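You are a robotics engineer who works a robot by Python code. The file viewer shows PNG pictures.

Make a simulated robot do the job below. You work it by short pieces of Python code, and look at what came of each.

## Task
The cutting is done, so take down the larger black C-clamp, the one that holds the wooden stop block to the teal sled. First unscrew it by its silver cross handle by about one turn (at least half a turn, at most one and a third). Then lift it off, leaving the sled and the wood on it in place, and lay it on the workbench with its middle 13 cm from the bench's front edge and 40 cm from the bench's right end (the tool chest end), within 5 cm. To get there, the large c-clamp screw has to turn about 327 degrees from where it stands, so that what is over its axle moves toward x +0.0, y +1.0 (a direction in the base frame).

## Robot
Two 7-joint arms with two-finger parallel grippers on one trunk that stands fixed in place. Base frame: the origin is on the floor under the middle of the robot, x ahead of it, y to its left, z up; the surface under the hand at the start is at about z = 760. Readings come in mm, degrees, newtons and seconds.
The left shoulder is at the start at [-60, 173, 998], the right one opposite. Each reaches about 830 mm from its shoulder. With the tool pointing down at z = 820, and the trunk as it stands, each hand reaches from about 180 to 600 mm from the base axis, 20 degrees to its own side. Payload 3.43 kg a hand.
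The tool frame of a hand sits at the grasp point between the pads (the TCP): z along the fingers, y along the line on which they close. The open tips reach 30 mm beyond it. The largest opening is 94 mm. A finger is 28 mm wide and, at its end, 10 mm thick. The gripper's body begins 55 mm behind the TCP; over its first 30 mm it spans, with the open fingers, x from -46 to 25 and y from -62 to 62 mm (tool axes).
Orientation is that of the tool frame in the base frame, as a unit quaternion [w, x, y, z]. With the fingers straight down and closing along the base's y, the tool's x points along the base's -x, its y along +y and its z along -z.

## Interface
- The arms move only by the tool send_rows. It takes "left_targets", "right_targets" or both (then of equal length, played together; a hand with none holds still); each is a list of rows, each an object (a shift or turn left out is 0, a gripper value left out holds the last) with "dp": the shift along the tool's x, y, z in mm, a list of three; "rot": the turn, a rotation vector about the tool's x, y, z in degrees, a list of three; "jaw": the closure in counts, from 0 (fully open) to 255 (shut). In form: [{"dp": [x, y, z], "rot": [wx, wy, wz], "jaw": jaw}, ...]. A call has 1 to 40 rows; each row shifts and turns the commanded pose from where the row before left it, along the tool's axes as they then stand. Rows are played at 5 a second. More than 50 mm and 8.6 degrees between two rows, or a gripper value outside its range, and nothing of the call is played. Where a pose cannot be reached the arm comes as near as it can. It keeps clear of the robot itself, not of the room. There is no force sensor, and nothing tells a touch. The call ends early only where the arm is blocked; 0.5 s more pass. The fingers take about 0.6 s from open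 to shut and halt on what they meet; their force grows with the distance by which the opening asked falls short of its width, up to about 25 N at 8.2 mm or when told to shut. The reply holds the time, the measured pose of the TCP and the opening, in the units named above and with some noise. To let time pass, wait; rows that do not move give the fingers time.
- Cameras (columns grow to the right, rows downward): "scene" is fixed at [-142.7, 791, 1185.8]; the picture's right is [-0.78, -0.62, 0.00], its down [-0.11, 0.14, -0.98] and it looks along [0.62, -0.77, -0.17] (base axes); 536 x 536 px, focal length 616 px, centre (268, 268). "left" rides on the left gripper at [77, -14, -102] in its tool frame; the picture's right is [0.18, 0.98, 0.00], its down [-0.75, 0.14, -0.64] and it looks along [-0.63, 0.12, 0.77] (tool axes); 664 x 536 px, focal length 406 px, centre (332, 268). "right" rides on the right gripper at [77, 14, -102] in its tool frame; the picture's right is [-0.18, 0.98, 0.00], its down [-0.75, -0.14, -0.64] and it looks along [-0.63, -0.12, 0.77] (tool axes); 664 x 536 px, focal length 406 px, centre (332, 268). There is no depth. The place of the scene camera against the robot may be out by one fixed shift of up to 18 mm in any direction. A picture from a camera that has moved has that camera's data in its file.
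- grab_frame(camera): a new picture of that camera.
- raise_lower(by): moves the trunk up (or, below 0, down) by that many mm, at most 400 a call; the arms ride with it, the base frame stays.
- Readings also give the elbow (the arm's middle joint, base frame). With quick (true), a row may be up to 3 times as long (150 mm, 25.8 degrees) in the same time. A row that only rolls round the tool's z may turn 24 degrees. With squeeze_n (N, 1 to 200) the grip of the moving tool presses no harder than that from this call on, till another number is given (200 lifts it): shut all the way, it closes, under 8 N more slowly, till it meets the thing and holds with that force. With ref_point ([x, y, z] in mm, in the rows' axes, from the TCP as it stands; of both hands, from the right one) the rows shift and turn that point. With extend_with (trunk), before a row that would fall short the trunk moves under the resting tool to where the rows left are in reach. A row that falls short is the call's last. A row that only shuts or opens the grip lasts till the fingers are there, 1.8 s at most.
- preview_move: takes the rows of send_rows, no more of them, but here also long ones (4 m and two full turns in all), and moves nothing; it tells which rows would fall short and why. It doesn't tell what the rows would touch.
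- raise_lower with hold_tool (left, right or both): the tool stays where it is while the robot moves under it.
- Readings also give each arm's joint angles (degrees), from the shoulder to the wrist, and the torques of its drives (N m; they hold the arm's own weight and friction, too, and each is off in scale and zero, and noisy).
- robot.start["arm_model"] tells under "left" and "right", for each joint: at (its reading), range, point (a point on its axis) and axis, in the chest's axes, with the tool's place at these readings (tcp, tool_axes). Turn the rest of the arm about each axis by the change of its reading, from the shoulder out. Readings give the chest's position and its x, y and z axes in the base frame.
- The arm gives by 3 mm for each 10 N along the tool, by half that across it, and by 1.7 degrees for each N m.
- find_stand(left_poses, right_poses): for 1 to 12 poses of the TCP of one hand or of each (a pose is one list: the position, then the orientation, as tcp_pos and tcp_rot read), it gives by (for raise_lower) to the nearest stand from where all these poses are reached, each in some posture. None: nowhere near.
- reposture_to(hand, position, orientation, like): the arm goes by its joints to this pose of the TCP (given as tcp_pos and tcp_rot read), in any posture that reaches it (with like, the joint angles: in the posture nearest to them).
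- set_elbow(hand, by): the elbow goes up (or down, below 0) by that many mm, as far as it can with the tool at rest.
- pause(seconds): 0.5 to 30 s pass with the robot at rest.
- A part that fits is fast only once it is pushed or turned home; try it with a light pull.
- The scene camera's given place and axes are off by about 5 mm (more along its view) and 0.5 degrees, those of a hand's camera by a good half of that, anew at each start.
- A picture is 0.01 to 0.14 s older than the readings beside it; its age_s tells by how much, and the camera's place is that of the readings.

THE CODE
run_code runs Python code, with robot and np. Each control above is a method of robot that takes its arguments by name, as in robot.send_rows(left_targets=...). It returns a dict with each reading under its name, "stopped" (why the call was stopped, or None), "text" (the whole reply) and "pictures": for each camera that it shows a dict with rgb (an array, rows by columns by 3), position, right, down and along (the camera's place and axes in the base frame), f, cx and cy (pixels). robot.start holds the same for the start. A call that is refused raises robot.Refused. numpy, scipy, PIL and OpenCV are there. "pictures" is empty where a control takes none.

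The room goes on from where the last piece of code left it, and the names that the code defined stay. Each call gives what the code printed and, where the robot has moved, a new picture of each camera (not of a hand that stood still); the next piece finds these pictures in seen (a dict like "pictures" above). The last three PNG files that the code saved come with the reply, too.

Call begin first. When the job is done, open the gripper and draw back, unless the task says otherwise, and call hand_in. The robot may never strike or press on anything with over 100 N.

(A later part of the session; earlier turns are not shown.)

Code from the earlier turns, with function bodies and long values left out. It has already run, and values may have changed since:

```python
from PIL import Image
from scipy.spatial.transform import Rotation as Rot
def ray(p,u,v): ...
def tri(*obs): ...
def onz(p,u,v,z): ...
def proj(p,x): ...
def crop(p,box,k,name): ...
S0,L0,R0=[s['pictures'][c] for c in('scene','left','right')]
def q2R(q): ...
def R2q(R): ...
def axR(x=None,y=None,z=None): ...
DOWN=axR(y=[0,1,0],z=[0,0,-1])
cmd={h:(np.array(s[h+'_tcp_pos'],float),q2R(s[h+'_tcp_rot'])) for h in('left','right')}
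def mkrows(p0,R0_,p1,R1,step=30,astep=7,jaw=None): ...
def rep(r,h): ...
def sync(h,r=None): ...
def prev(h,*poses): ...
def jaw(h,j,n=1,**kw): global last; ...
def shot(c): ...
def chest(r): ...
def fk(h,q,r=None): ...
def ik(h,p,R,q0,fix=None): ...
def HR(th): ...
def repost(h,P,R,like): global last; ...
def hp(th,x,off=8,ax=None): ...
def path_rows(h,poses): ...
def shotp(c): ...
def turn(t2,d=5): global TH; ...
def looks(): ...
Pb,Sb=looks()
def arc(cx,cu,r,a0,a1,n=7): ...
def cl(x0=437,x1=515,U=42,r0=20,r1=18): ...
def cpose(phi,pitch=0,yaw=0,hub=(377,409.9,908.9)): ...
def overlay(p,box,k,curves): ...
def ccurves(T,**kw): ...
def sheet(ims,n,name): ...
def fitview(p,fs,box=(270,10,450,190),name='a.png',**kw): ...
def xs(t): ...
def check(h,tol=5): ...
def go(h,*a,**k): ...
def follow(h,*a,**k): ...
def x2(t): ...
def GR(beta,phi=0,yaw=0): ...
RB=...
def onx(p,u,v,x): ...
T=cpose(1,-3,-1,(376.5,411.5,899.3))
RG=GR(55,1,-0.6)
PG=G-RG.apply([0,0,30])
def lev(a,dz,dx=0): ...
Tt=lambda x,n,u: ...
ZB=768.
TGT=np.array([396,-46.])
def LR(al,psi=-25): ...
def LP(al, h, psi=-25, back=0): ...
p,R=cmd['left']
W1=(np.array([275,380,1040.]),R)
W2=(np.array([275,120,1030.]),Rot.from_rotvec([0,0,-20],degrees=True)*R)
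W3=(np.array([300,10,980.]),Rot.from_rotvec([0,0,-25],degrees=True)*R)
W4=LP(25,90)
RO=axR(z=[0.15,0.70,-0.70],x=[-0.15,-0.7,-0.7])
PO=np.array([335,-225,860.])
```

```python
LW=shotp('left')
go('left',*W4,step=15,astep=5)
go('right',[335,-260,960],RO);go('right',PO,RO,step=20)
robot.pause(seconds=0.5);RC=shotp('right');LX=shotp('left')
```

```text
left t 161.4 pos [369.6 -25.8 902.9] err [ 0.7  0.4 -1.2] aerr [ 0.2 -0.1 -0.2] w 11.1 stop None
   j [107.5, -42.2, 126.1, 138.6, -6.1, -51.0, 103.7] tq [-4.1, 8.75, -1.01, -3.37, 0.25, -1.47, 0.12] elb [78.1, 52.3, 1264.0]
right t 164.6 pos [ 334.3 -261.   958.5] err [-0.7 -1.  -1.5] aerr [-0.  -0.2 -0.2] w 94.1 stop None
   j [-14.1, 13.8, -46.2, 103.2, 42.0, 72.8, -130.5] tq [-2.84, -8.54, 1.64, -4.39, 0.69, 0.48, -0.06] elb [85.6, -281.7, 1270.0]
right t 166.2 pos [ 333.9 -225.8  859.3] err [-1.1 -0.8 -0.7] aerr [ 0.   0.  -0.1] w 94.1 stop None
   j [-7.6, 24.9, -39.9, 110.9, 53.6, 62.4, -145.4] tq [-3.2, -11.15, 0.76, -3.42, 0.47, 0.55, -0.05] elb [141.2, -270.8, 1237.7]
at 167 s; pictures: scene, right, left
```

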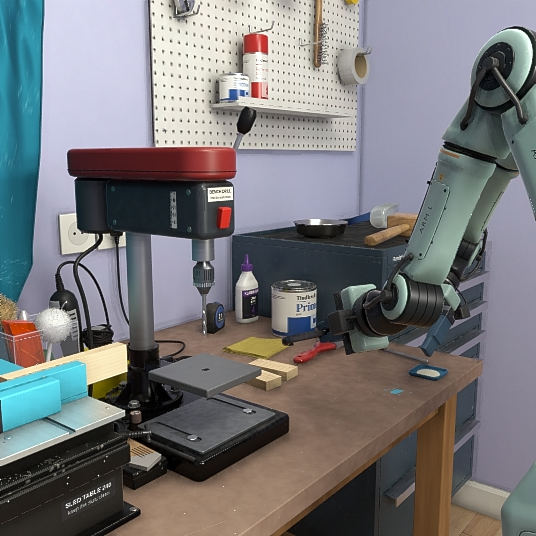

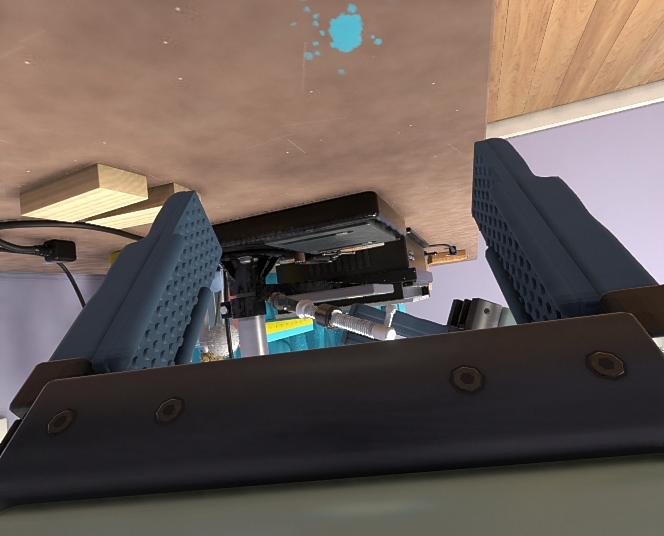

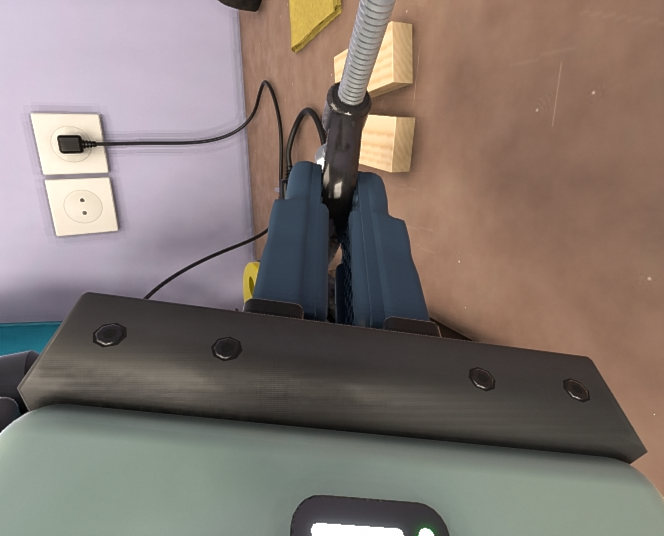

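```python
print('splat',tri((R0,193.5,78),(RB,460,4),(RC,345.5,33)))
print('scratch',tri((LW,273,37),(LX,560,61)),tri((LW,310,30),(LX,555,125)))
print('edge',[onz(RC,*uv,ZB) for uv in[(494,0),(487,120)]])
go('left',*LP(25,25),step=12)
def flip(p,box,k,name): Image.fromarray(p['rgb']).crop(box).resize(((box[2]-box[0])*k,(box[3]-box[1])*k),Image.LANCZOS).rotate(180).save(name)
RC=shotp('right');flip(RC,(200,120,560,340),4,'a.png')
crop(shot('scene'),(270,300,470,450),5,'b.png')
```

```text
splat (array([ 330. , -178.3,  759.7]), [2.2, 3.2, 2.3])
scratch (array([401.1, -95.1, 762.1]), [0.5, 0.5]) (array([403.1, -65.6, 757.6]), [1.3, 1.3])
edge [array([ 268.6, -182.1,  768. ]), array([268.3, -60.7, 768. ])]
left t 168.5 pos [369.7 -24.4 840. ] err [0.8 1.8 0.9] aerr [ 0.1  0.1 -0.2] w 11.1 stop None
   j [109.7, -61.9, 124.5, 136.6, -5.8, -63.2, 118.0] tq [-5.08, 10.95, -3.19, -1.9, 0.6, -1.35, 0.13] elb [97.5, -30.8, 1191.9]
at 168 s; pictures: scene, left, a.png, b.png
```

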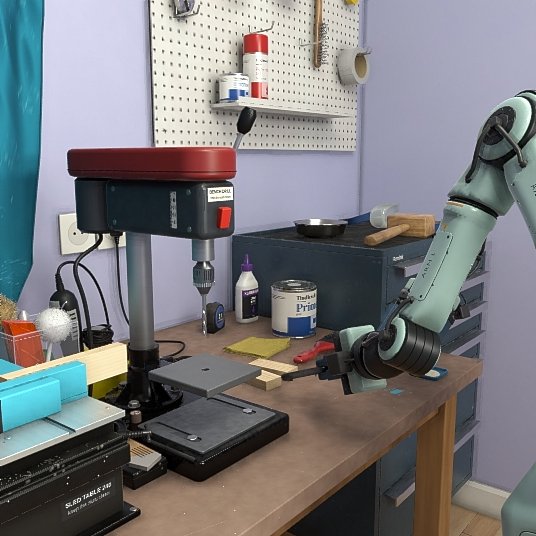

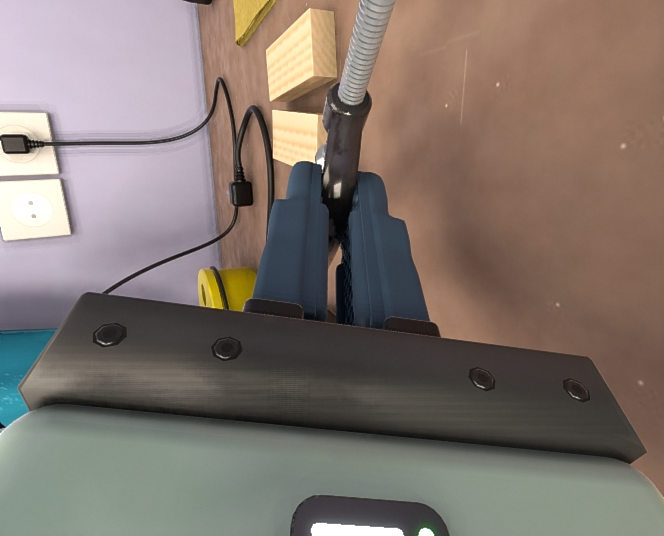

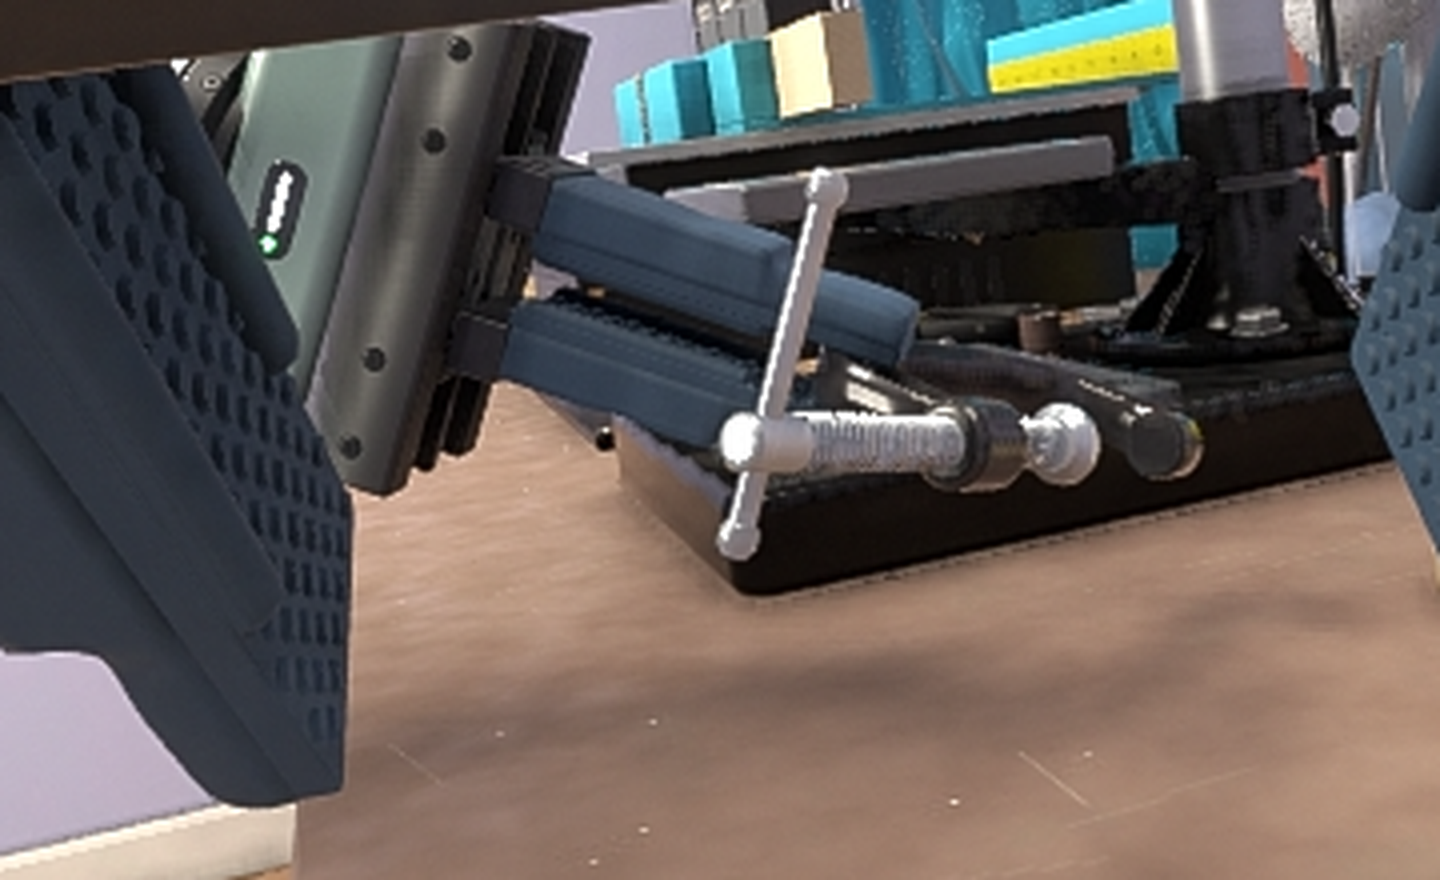

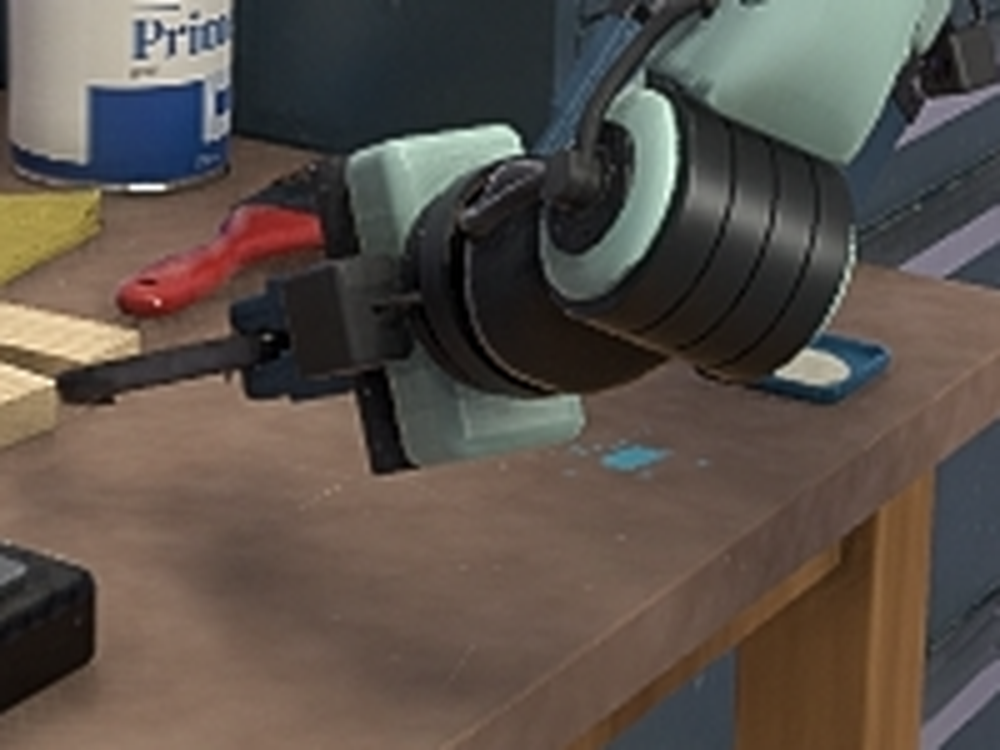

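```python
LY=shotp('left')
for a,b in[((560,61),(466,50)),((555,125),(461,123)),((537,109),(446,105)),((562,93),(498,85))]: print(tri((LX,*a),(LY,*b)))
f=lambda x,y:(560-x/4,340-y/4)
print('dots R/L',tri((RC,*f(1088,754)),(LY,446,105)),tri((RC,*f(954,802)),(LY,498,85)))
p,R=cmd['left']
for nm,a,uv in[('hub',[79,0,14.6],(742,440)),('anvil',[-29,0,88],(1165,445)),('body',[25,62,-55],(385,495)),('short',[75,15,17],(738,538))]:
    w=p+R.apply(a);o,d=ray(RC,*f(*uv));c=o+d*((w-o)@d);print(nm,w,c,R.inv().apply(c-p))
```

```text
(array([402.1, -95.3, 760.1]), [0.2, 0.2])
(array([395.6, -65.7, 766. ]), [0.2, 0.2])
(array([410. , -74. , 762.1]), [0.1, 0.1])
(array([449.9, -89.3, 687.4]), [0.9, 0.9])
dots R/L (array([409.6, -74.2, 760.1]), [1.7, 1.7]) (array([380.7, -79.3, 760.2]), [1.8, 1.8])
hub [ 347.5 -103.4  833. ] [ 345.3 -102.7  834.3] [79.3 -0.2 11.9]
anvil [453.5 -33.6 801.9] [453.4 -33.  804.3] [-29.5  -2.   86.7]
body [289.4 -16.7 806.2] [292.8 -14.2 821.5] [ 21.3  47.3 -59.7]
short [345.5 -98.  818.4] [343.5 -97.6 818.2] [75.5 16.  15.4]
at 168 s; pictures: none, as the robot has not moved
```

```python
ZB=760.
prev('left',LP(22,10),LP(22,0),LP(22,0,back=40))
go('left',*LP(22,10),step=8,astep=2)
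go('left',*LP(22,1),step=2.5)
RC=shotp('right');flip(RC,(200,120,560,340),4,'a.png')
crop(shot('scene'),(270,320,470,470),5,'b.png')
```

```text
every row is in reach
left t 169.7 pos [368.9 -25.7 811.1] err [ 0.7  0.2 -0.8] aerr [-0.1  0.4  0.3] w 11.1 stop None
   j [113.5, -68.4, 128.5, 135.3, -0.4, -70.8, 118.2] tq [-4.8, 11.84, -3.12, -1.15, 0.6, -1.34, 0.1] elb [113.9, -47.4, 1159.5]
left t 171.1 pos [367.7 -24.1 803.3] err [-0.5  1.8  0.4] aerr [-0.1  0.4  0.3] w 11.1 stop None
   j [114.5, -69.8, 129.3, 134.8, 0.3, -71.9, 118.2] tq [-5.19, 11.85, -3.17, -1.03, 0.61, -1.19, 0.07] elb [117.6, -46.8, 1153.1]
at 171 s; pictures: scene, left, a.png, b.png
```

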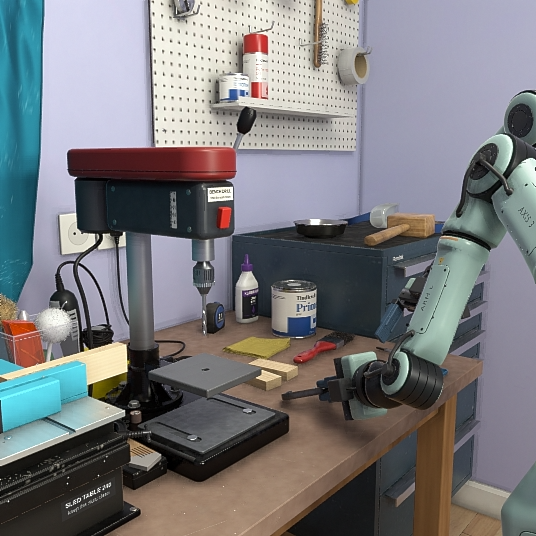

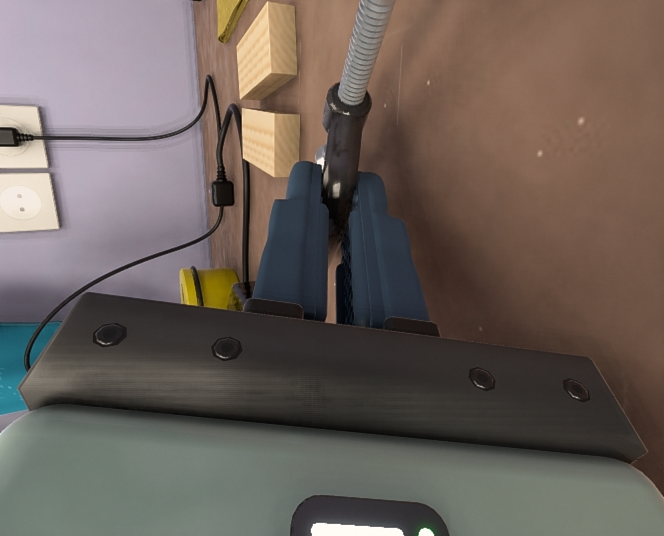

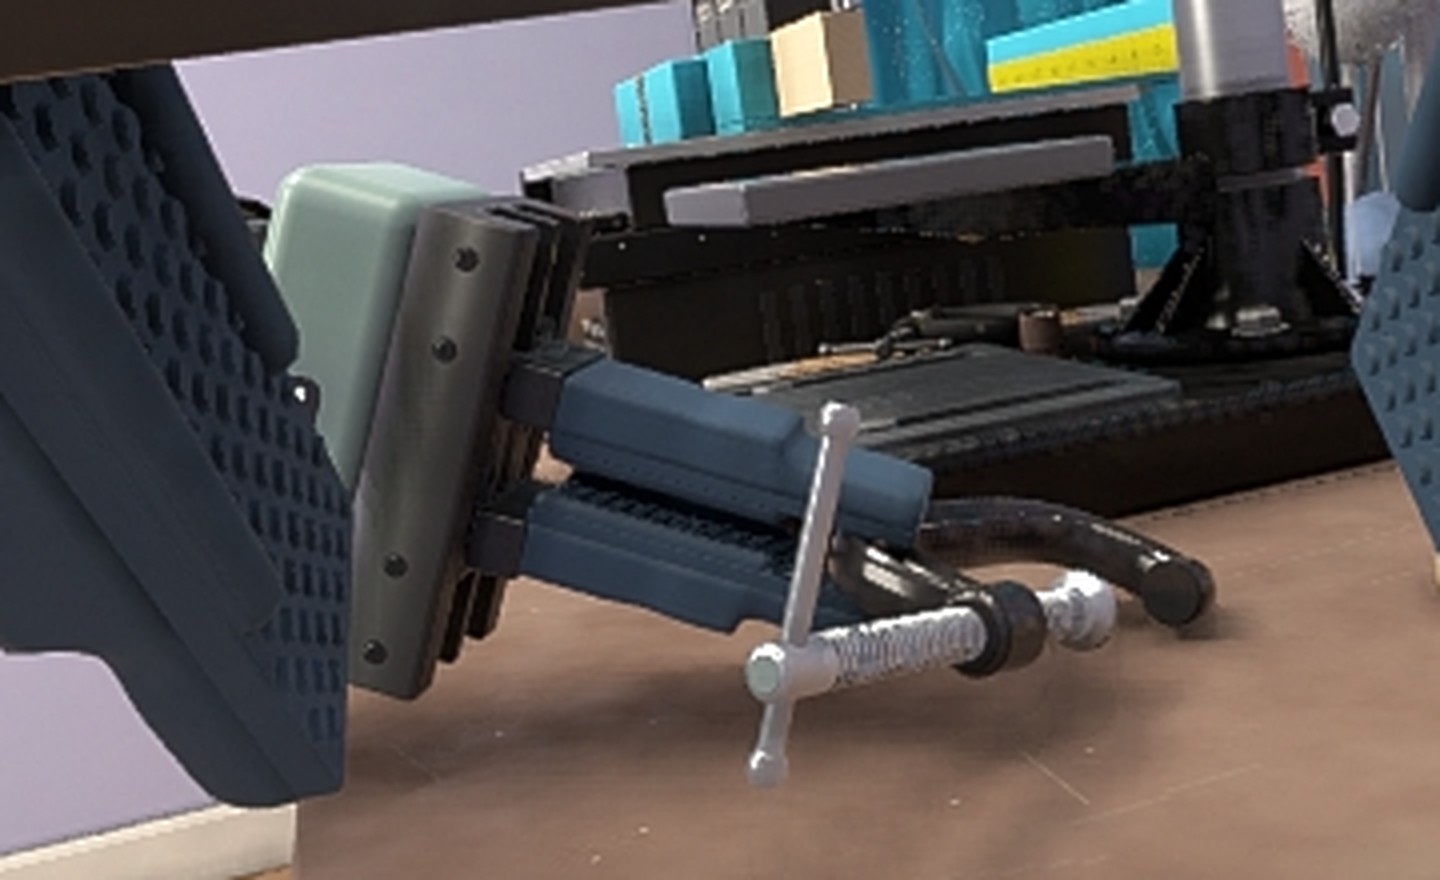

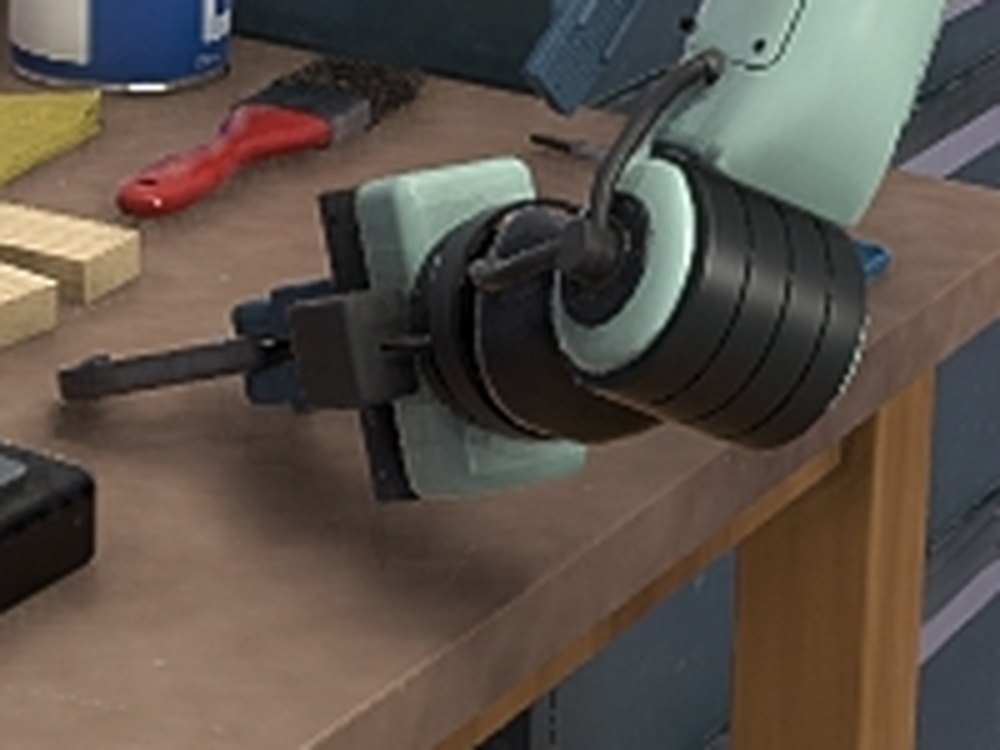

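```python
p,R=LP(21,0);p[2]=797.
go('left',p,R,step=1.5)
RC=shotp('right');flip(RC,(200,100,560,300),4,'a.png')
last=robot.send_rows(left_targets=[{'jaw':j} for j in(232,232,222,222,213,213,204,204,195,195,186,186,178,178)]);rep(last,'left')
RC=shotp('right');flip(RC,(200,100,560,300),4,'b.png')
```

```text
left t 172.3 pos [368.  -24.5 798.5] err [-0.   1.3  1.5] aerr [ 0.1 -0.3  0.1] w 11.1 stop None
   j [115.5, -71.6, 130.0, 134.3, 1.6, -74.6, 118.0] tq [-4.15, 10.96, -2.12, -0.5, 0.15, -0.58, 0.17] elb [122.1, -51.6, 1138.6]
left t 175.8 pos [368.  -24.7 796.5] err [-0.   1.1 -0.5] aerr [ 0.2  0.  -0. ] w 28.4 stop None
   j [115.5, -71.7, 130.1, 134.1, 1.4, -74.2, 118.0] tq [-5.05, 12.15, -3.2, -0.46, 0.47, -1.1, 0.08] elb [122.1, -51.6, 1138.6]
at 176 s; pictures: scene, left, a.png, b.png
```

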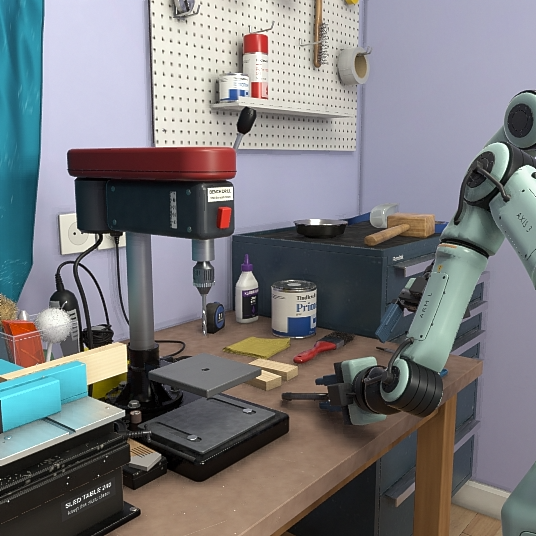

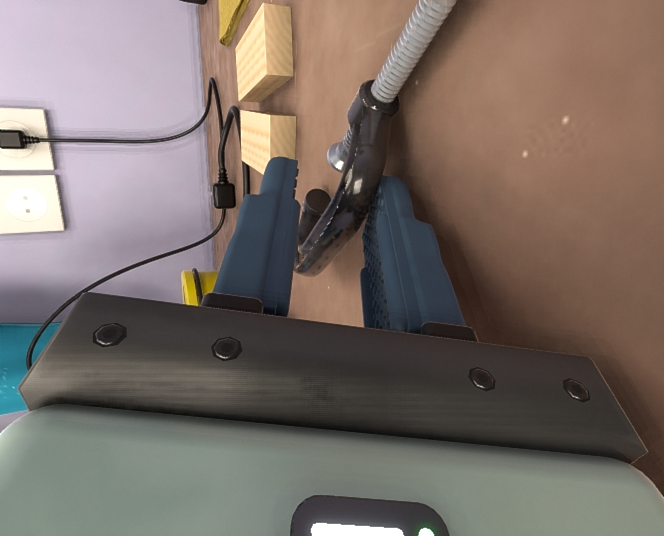

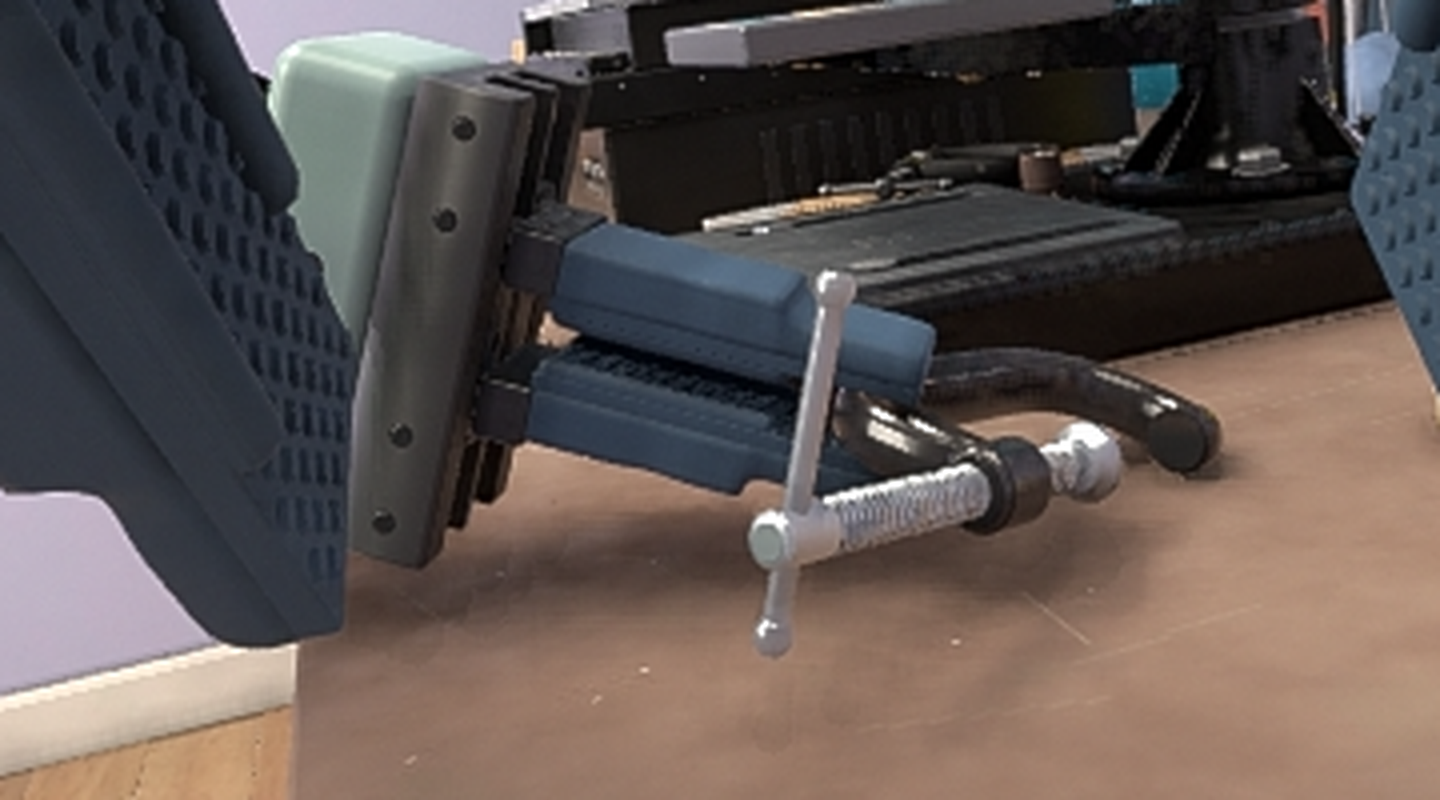

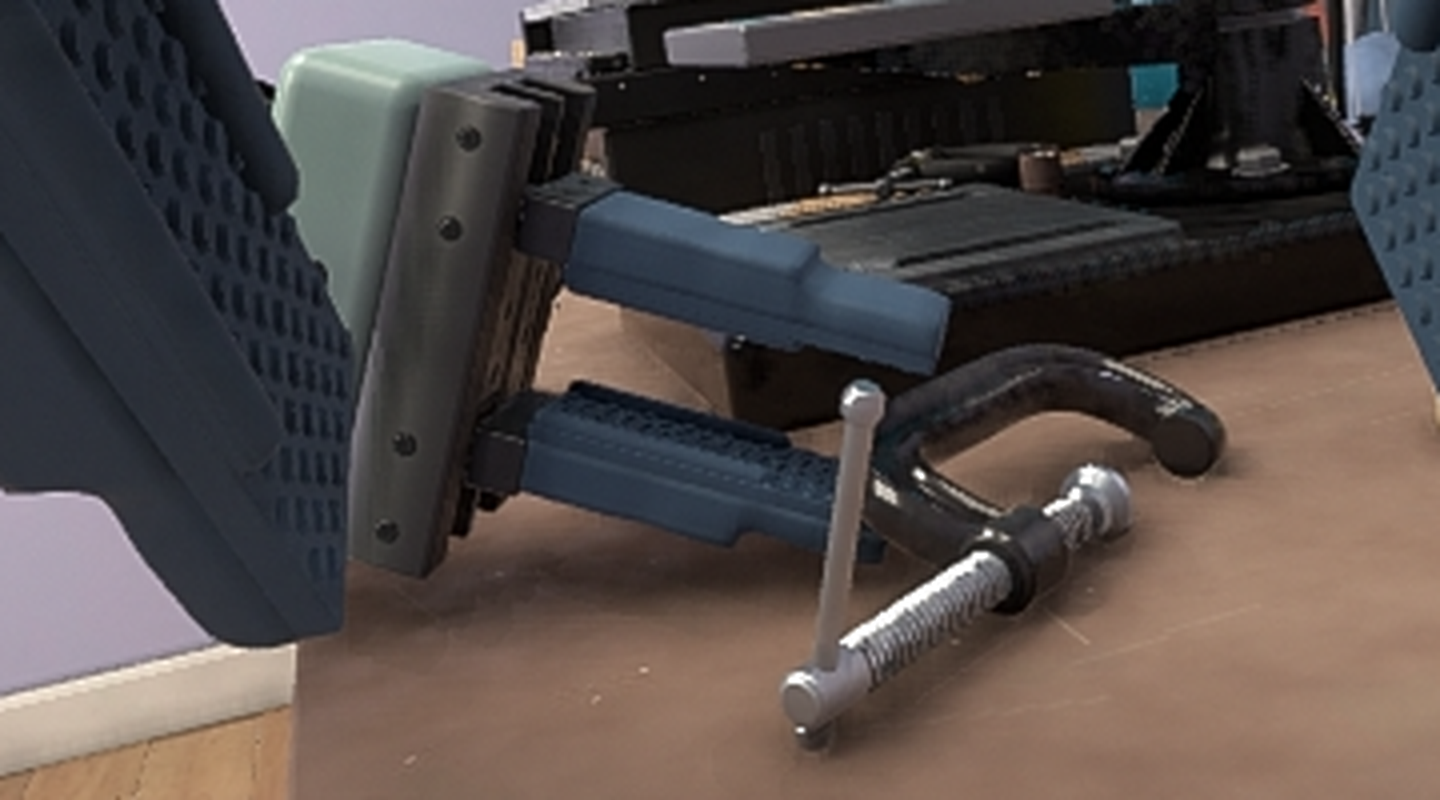

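```python
p,R=cmd['left'];hd=np.array([np.cos(np.radians(-25)),np.sin(np.radians(-25)),0])
jaw('left',168,3)
go('left',p-hd*12,R,step=1.5)
RC=shotp('right');flip(RC,(200,100,560,300),4,'a.png')
go('left',p-hd*28,R,step=2)
RC=shotp('right');flip(RC,(200,100,560,300),4,'b.png')
```

```text
left t 176.6 pos [367.9 -24.7 796.4] err [-0.1  1.1 -0.6] aerr [ 0.2  0.  -0. ] w 32.5 stop None
   j [115.5, -71.7, 130.1, 134.1, 1.4, -74.2, 118.0] tq [-5.06, 12.14, -3.24, -0.53, 0.48, -1.1, 0.09] elb [122.1, -51.6, 1138.6]
left t 178.6 pos [356.3 -20.  798.6] err [-0.9  0.7  1.6] aerr [ 0.2  0.  -0. ] w 32.5 stop None
   j [115.2, -71.7, 130.4, 136.5, 1.9, -76.4, 117.9] tq [-5.28, 11.87, -2.75, 0.11, 0.49, -1.06, 0.05] elb [122.3, -54.4, 1141.8]
left t 180.8 pos [341.8 -12.7 798.3] err [-0.9  1.3  1.3] aerr [ 0.2  0.  -0. ] w 32.5 stop None
   j [115.0, -71.8, 130.9, 139.6, 2.5, -79.5, 117.9] tq [-4.81, 11.23, -2.8, 0.39, 0.45, -1.05, 0.07] elb [118.4, -55.8, 1137.5]
at 181 s; pictures: scene, left, a.png, b.png
```

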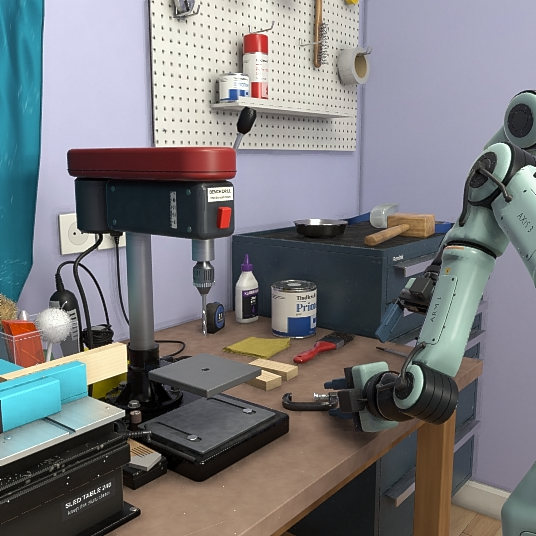

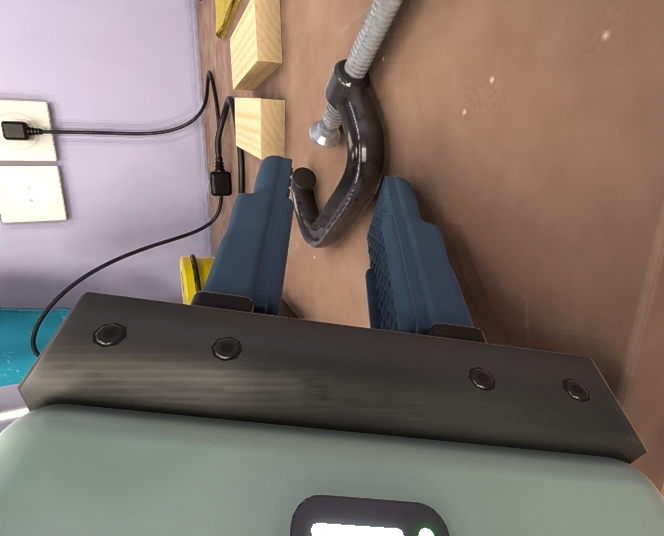

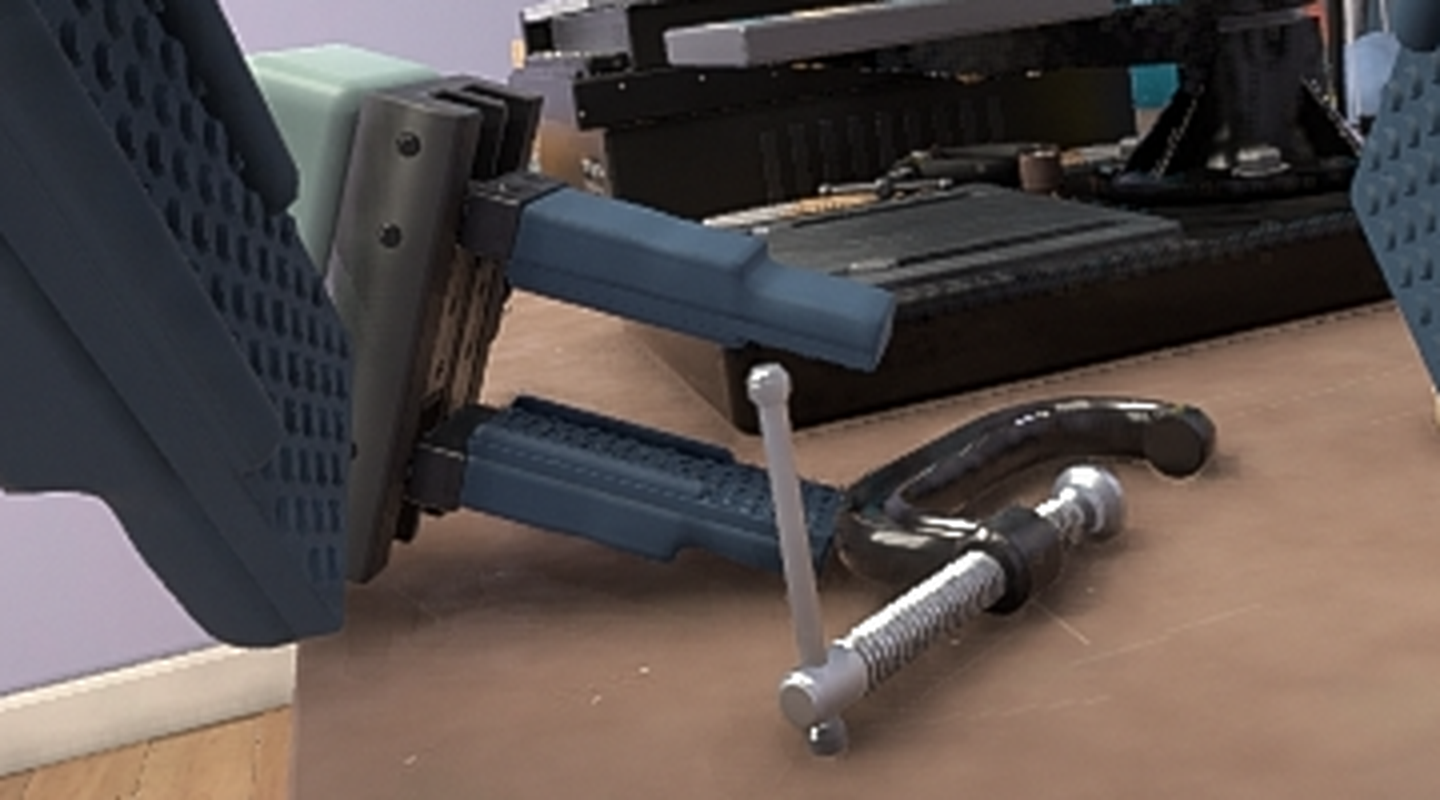

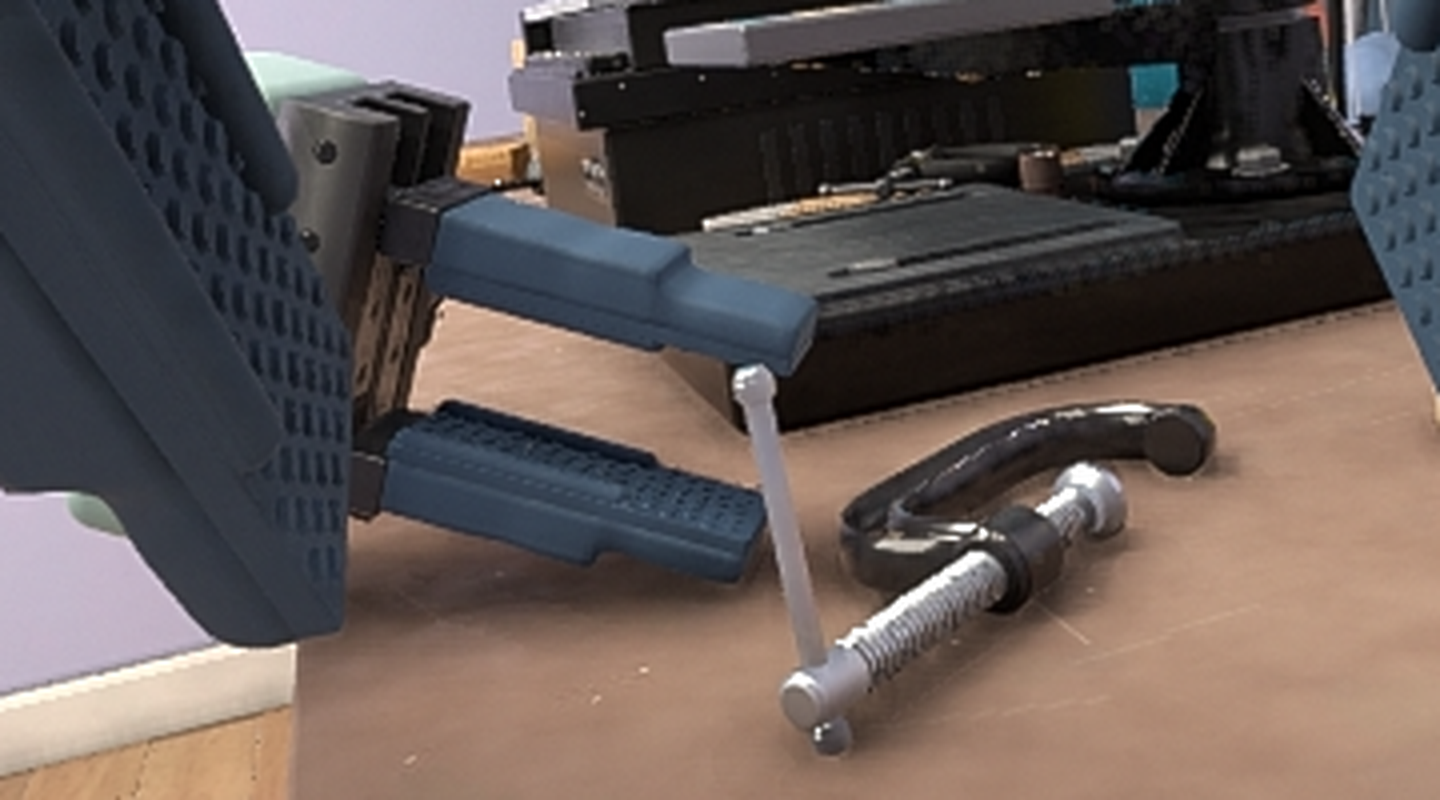

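```python
p,R=cmd['left']
A1=(p+[-3,2,60],R);A2=(np.array([300,30,980.]),Rot.from_rotvec([0,0,-25],degrees=True)*GR(55));A3=(np.array([270,330,1060.]),GR(60))
r=prev('left',A1,A2,A3)
if 'short' not in r['text']:
    go('left',*A1,step=12);jaw('left',0,1)
    go('left',*A2,step=25,astep=7);go('left',*A3,step=30)
    go('right',[335,-240,980],RO,quiet=True)
    r=prev('right',([290,-130,1040],DOWN))
    if 'short' not in r['text']:
        go('right',[290,-130,1040],DOWN);robot.pause(seconds=1);RD=shotp('right')
```

```text
left hand would fall short: row 5 (row 5: the arm would meet the robot's body; short by 4.0 mm and 3.0 degrees; another posture of the arm reaches the last pose; with extend_with the robot looks for a place from which the rows are in reach)
at 181 s; pictures: scene
```

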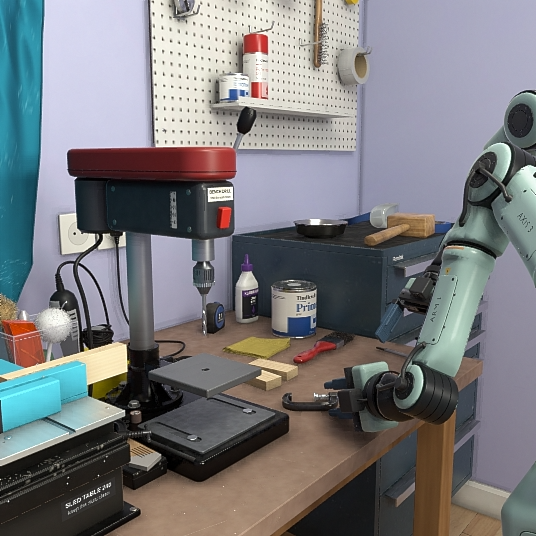

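```python
A1=(p+[0,0,110],R)
r=prev('left',A1)
if 'short' not in r['text']:
    go('left',*A1,step=15);jaw('left',0,1)
for A2 in[(np.array([330,10,1000.]),Rot.from_rotvec([0,0,-25],degrees=True)*GR(65)),(np.array([320,20,1020.]),LR(55)),(np.array([320,40,1050.]),LR(75,-10))]:
    prev('left',A2)
```

```text
every row is in reach
left t 182.8 pos [341.1 -14.2 907.6] err [-1.6 -0.2  0.6] aerr [ 0.3  0.1 -0.1] w 32.5 stop None
   j [99.1, -51.1, 116.7, 145.5, -7.4, -62.0, 114.9] tq [-4.42, 8.71, -2.53, -1.81, 0.32, -0.9, 0.04] elb [48.1, 1.5, 1250.5]
left t 183.6 pos [341.1 -14.2 907.8] err [-1.6 -0.2  0.8] aerr [ 0.3  0.1 -0.1] w 93.5 stop None
   j [99.1, -51.0, 116.6, 145.5, -7.4, -62.0, 114.9] tq [-3.91, 8.25, -2.3, -1.9, 0.32, -0.98, 0.08] elb [48.1, 1.5, 1250.5]
every row is in reach
every row is in reach
every row is in reach
at 184 s; pictures: scene, left
```

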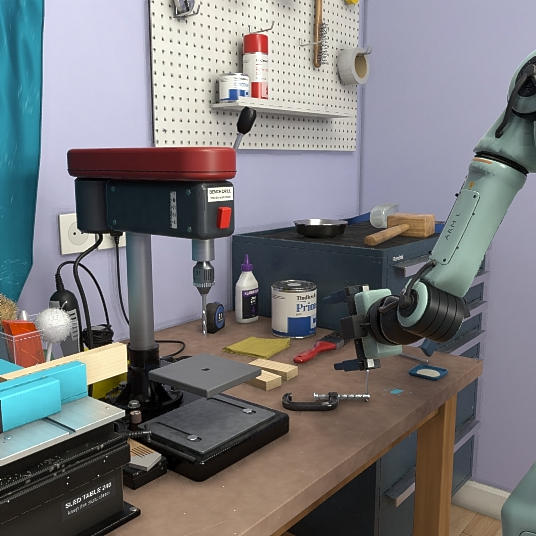

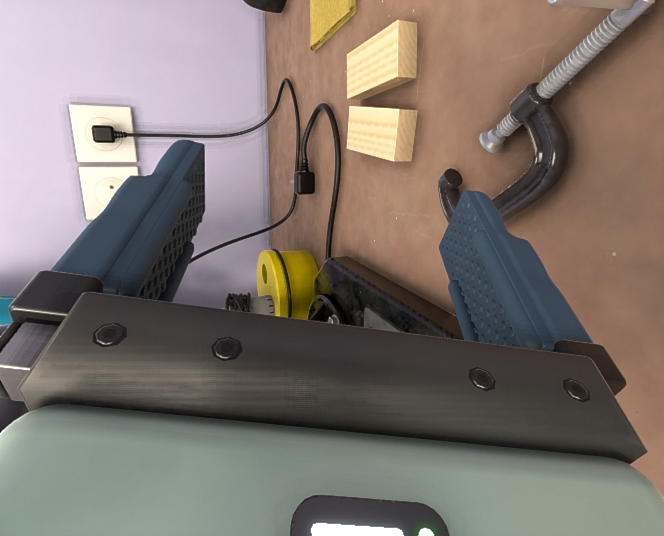

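```python
A2=(np.array([320,10,1010.]),Rot.from_rotvec([0,0,-25],degrees=True)*GR(70))
A3=(np.array([280,130,1060.]),GR(75));A4=(np.array([280,370,1080.]),GR(80))
r=prev('left',A2,A3,A4)
if 'short' not in r['text']:
    go('left',*A2,step=20,astep=6);go('left',*A3,step=25);go('left',*A4,step=30)
    go('right',[335,-240,980],RO,quiet=True)
    r=prev('right',([270,-200,1100],DOWN))
    if 'short' not in r['text']:
        go('right',[270,-200,1100],DOWN);robot.pause(seconds=1);RD=shotp('right')
```

```text
every row is in reach
left t 187.5 pos [ 320.4   10.1 1009.9] err [ 0.4  0.1 -0.1] aerr [ 0.1 -0.1  0. ] w 93.5 stop None
   j [77.0, -36.4, 90.4, 113.6, -154.2, -44.6, 155.6] tq [-3.0, 4.32, -1.51, -5.36, -0.04, 0.32, 0.03] elb [-21.9, 77.0, 1305.7]
left t 188.4 pos [ 318.3   19.8 1014.3] err [  38.3 -110.2  -45.7] aerr [ -0.8  -4.3 -22.8] w 93.5 stop stopped in row 3 (left hand): the arm was blocked (arm near the robot's body); the commanded pose is now the measured one
   j [76.0, -37.5, 87.5, 113.8, -153.2, -46.3, 155.6] tq [-3.1, 3.54, -1.76, -5.27, 0.11, 0.48, 0.01] elb [-28.0, 76.2, 1306.3]
time_s: 188.4
left_tcp_pos: [318.3, 19.8, 1014.3]
left_tcp_rot: [0.165, 0.195, 0.966, -0.033]
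left_grip_width: 93.5
left_joint angles: [76.0, -37.5, 87.5, 113.8, -153.2, -46.3, 155.6]
left_joint torques: [-3.1, 3.54, -1.76, -5.27, 0.11, 0.48, 0.01]
left_elbow: [-28.0, 76.2, 1306.3]
right_tcp_pos: [334.1, -226.1, 860.4]
right_tcp_rot: [0.303, -0.578, 0.718, 0.243]
right_grip_width: 94.1
right_joint angles: [-9.3, 25.3, -42.0, 110.9, 54.3, 63.2, -145.8]
right_joint torques: [-3.65, -11.18, 0.43, -3.66, 0.44, 0.73, -0.06]
right_elbow: [139.3, -266.7, 1240.2]
left joints allow a turn about the tool's z of: [330.0, 0.0]
trunk travel left (down, up): [-275.0, 60.0]
chest position: [-88.5, 0.1, 1002.6]
chest axes: [[0.9891, 0.0001, -0.1474], [0.0, 1.0, 0.0005], [0.1474, -0.0004, 0.9891]]
stopped in row 3 (left hand): the arm was blocked (arm near the robot's body); the commanded pose is now the measured one
Traceback (most recent call last):
  File "code62", line 6, in <module>
    go('left',*A2,step=20,astep=6);go('left',*A3,step=25);go('left',*A4,step=30)
                                   ~~^^^^^^^^^^^^^^^^^^^^
  File "code35", line 8, in go
    r=_go(h,*a,**k);check(h);return r
  File "code3", line 37, in go
    if r['stopped']: print(r['text']);sync(h);raise RuntimeError('stopped')
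                                              ^^^^^^^^^^^^^^^^^^^^^^^^^^^^^
RuntimeError: stopped
at 188 s; pictures: scene, left
```

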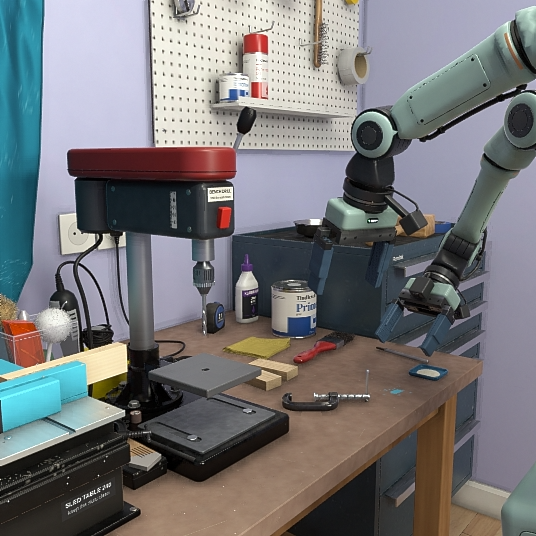

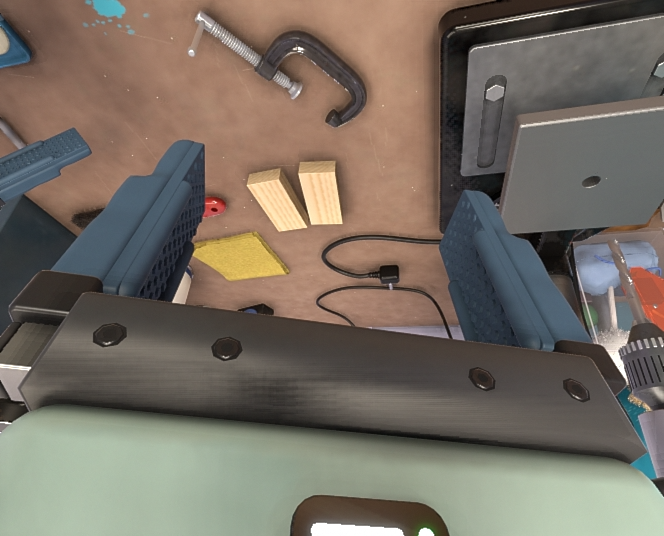

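```python
LZ=shotp('left')
pts={k:onz(LZ,*uv,z) for k,(uv,z) in dict(hub=((198,16),771),nut=((266,67),769),pad=((296,91),768),anvil=((333,119),767),backcorner=((364,92),766),frontcorner=((292,33),766),backouter=((352,118),766)).items()}
for k,v in pts.items(): print(k,v)
a=pts['anvil']-pts['hub'];a[2]=0;a/=np.linalg.norm(a);u=np.array([-a[1],a[0],0])
loc=np.array([[(v-pts['hub'])@a,(v-pts['hub'])@u] for v in pts.values()]);print(loc)
mid=pts['hub']+a*(loc[:,0].max()+loc[:,0].min())/2+u*(loc[:,1].max()-8)/2;print('middle',mid,'from front',mid[0]-267,'from right end',mid[1]+448)
go('right',[320,-260,1020],RO,step=25)
last=robot.set_elbow(hand='left',by=25);rep(last,'left');print(last['text'][-300:])
```

```text
hub [ 347.1 -105.3  771. ]
nut [396.7 -69.8 769. ]
pad [423.7 -51.9 768. ]
anvil [459.4 -26.4 767. ]
backcorner [437.    6.7 766. ]
frontcorner [375.4 -40.4 766. ]
backouter [462.2  -8.7 766. ]
[[  0.    0. ]
 [ 61.    0.5]
 [ 93.4  -0.4]
 [137.2  -0. ]
 [137.9  40. ]
 [ 60.5  36.8]
 [149.7  12.9]]
middle [399.2 -49.2 771. ] from front 132.18293904186652 from right end 398.823698694972
right t 190.4 pos [ 317.8 -260.  1021.7] err [-2.2  0.   1.7] aerr [ 0.  -0.1 -0.3] w 94.1 stop None
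   j [-18.0, 3.6, -44.0, 101.6, 33.3, 75.6, -118.5] tq [-2.09, -6.98, 2.33, -5.42, 0.68, 0.44, -0.05] elb [34.3, -291.0, 1287.7]
left t 190.9 pos [ 317.8   20.  1014.4] err [-0.5  0.2  0.1] aerr [-0.1 -0.1 -0.1] w 93.5 stop None
   j [76.0, -37.4, 87.5, 113.9, -153.2, -46.2, 155.5] tq [-3.37, 3.8, -1.91, -5.11, 0.03, 0.4, 0.04] elb [-28.0, 76.2, 1306.3]
, 3.6, -44.0, 101.6, 33.3, 75.6, -118.6]
right_joint torques: [-2.42, -6.4, 2.42, -5.03, 0.76, 0.35, -0.04]
right_elbow: [34.2, -292.1, 1284.3]
trunk travel left (down, up): [-275.0, 60.0]
chest position: [-88.8, 0.5, 1002.5]
chest axes: [[0.9891, 0.0, -0.147], [0.0, 1.0, 0.0], [0.147, 0.0, 0.9891]]
at 191 s; pictures: scene, right
```

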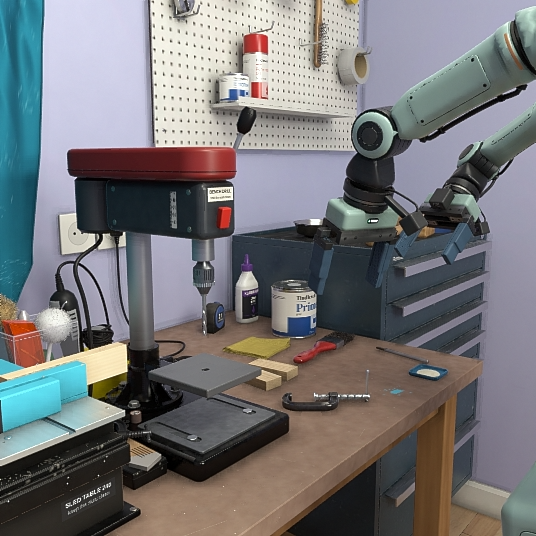

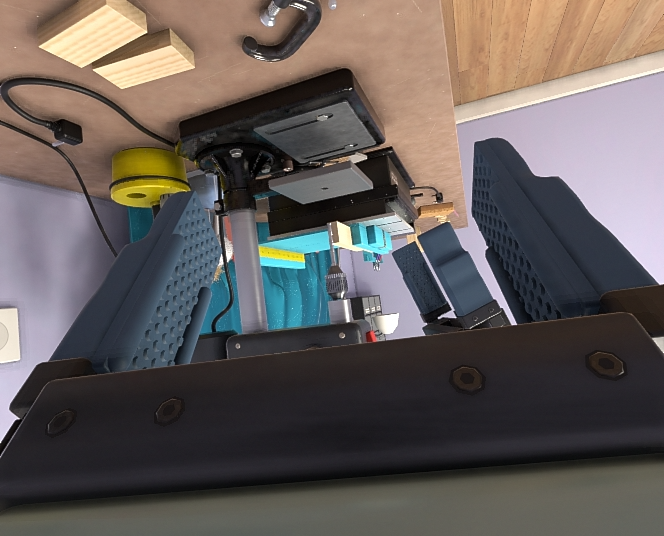

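```python
sync('left');q0=np.array(last['left_joint angles']);p,R=cmd['left']
for P,Rr,seed in[(p+[-10,0,30],R,[30,-10,50,115,-164,-40,170]),(p+[-20,10,60],R,[20,-5,40,110,-20,45,10]),(np.array([280,60,1100.]),DOWN,[20,-5,40,100,-20,80,10])]:
    q,e=ik('left',P,Rr,np.array(seed,float));print(q,round(e,2))
    for t in np.linspace(0,1,7):
        a,b,pts_=fk('left',q0+(q-q0)*t);print('     ',a,pts_[5],pts_[3])
```

```text
[  69.5  -31.7   85.9  111.7 -164.   -49.3  165.6] 0.0
      [ 318.4   21.  1014.1] [ 255.4   47.9 1207.3] [ -26.2   76.6 1305.8]
      [ 316.4   20.3 1019.4] [ 253.5   47.5 1212.6] [ -28.6   82.  1307.7]
      [ 314.5   19.9 1024.6] [ 251.7   47.1 1217.9] [ -30.7   87.5 1309.5]
      [ 312.6   19.6 1029.7] [ 249.9   46.9 1223. ] [ -32.8   93.  1311.1]
      [ 310.9   19.6 1034.7] [ 248.2   46.8 1228. ] [ -34.6   98.6 1312.6]
      [ 309.3   19.7 1039.6] [ 246.4   46.8 1232.9] [ -36.3  104.2 1314.1]
      [ 307.8   20.  1044.4] [ 244.8   46.8 1237.6] [ -37.7  109.8 1315.3]
[  8.4   1.3  49.8 109.7 -30.9  59.8  26.7] 0.0
      [ 318.4   21.  1014.1] [ 255.4   47.9 1207.3] [ -26.2   76.6 1305.8]
      [ 361.3  -29.4 1108. ] [ 234.7   56.4 1244.6] [ -49.2  118.7 1317.6]
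      [ 388.5  -24.  1195.4] [ 221.1   68.3 1269.4] [ -58.6  162.1 1322.3]
      [ 404.6   16.7 1231.4] [ 215.9   78.5 1282.5] [ -54.3  202.1 1321.2]
      [ 404.2   52.8 1203.7] [ 218.5   82.2 1285.4] [ -37.8  234.5 1316.1]
      [ 371.7   56.5 1136.8] [ 226.1   75.7 1279.9] [ -11.8  255.6 1308.4]
      [ 297.8   30.  1074.4] [ 234.8   56.8 1267.7] [  19.8  263.2 1299.8]
[  2.2   8.5  45.5  95.1 -26.4  87.2  45.2] 0.0
      [ 318.4   21.  1014.1] [ 255.4   47.9 1207.3] [ -26.2   76.6 1305.8]
      [ 379.7  -27.4 1140. ] [ 236.7   58.3 1259.3] [ -49.1  125.9 1318.7]
      [ 412.9    2.5 1250.8] [ 226.5   75.3 1295.4] [ -54.6  175.6 1322.4]
      [ 428.9   70.9 1280.8] [ 228.    91.  1315.9] [ -43.   219.  1318.9]
      [ 421.7  113.6 1228.1] [ 240.5   97.3 1322.6] [ -16.9  250.3 1310.5]
      [ 372.   102.1 1146.9] [ 260.    88.1 1318.1] [  18.8  265.  1299.5]
      [ 280.   60. 1100.] [ 280.   60. 1305.] [  58.2  260.8 1287.8]
at 191 s; pictures: none, as the robot has not moved
```

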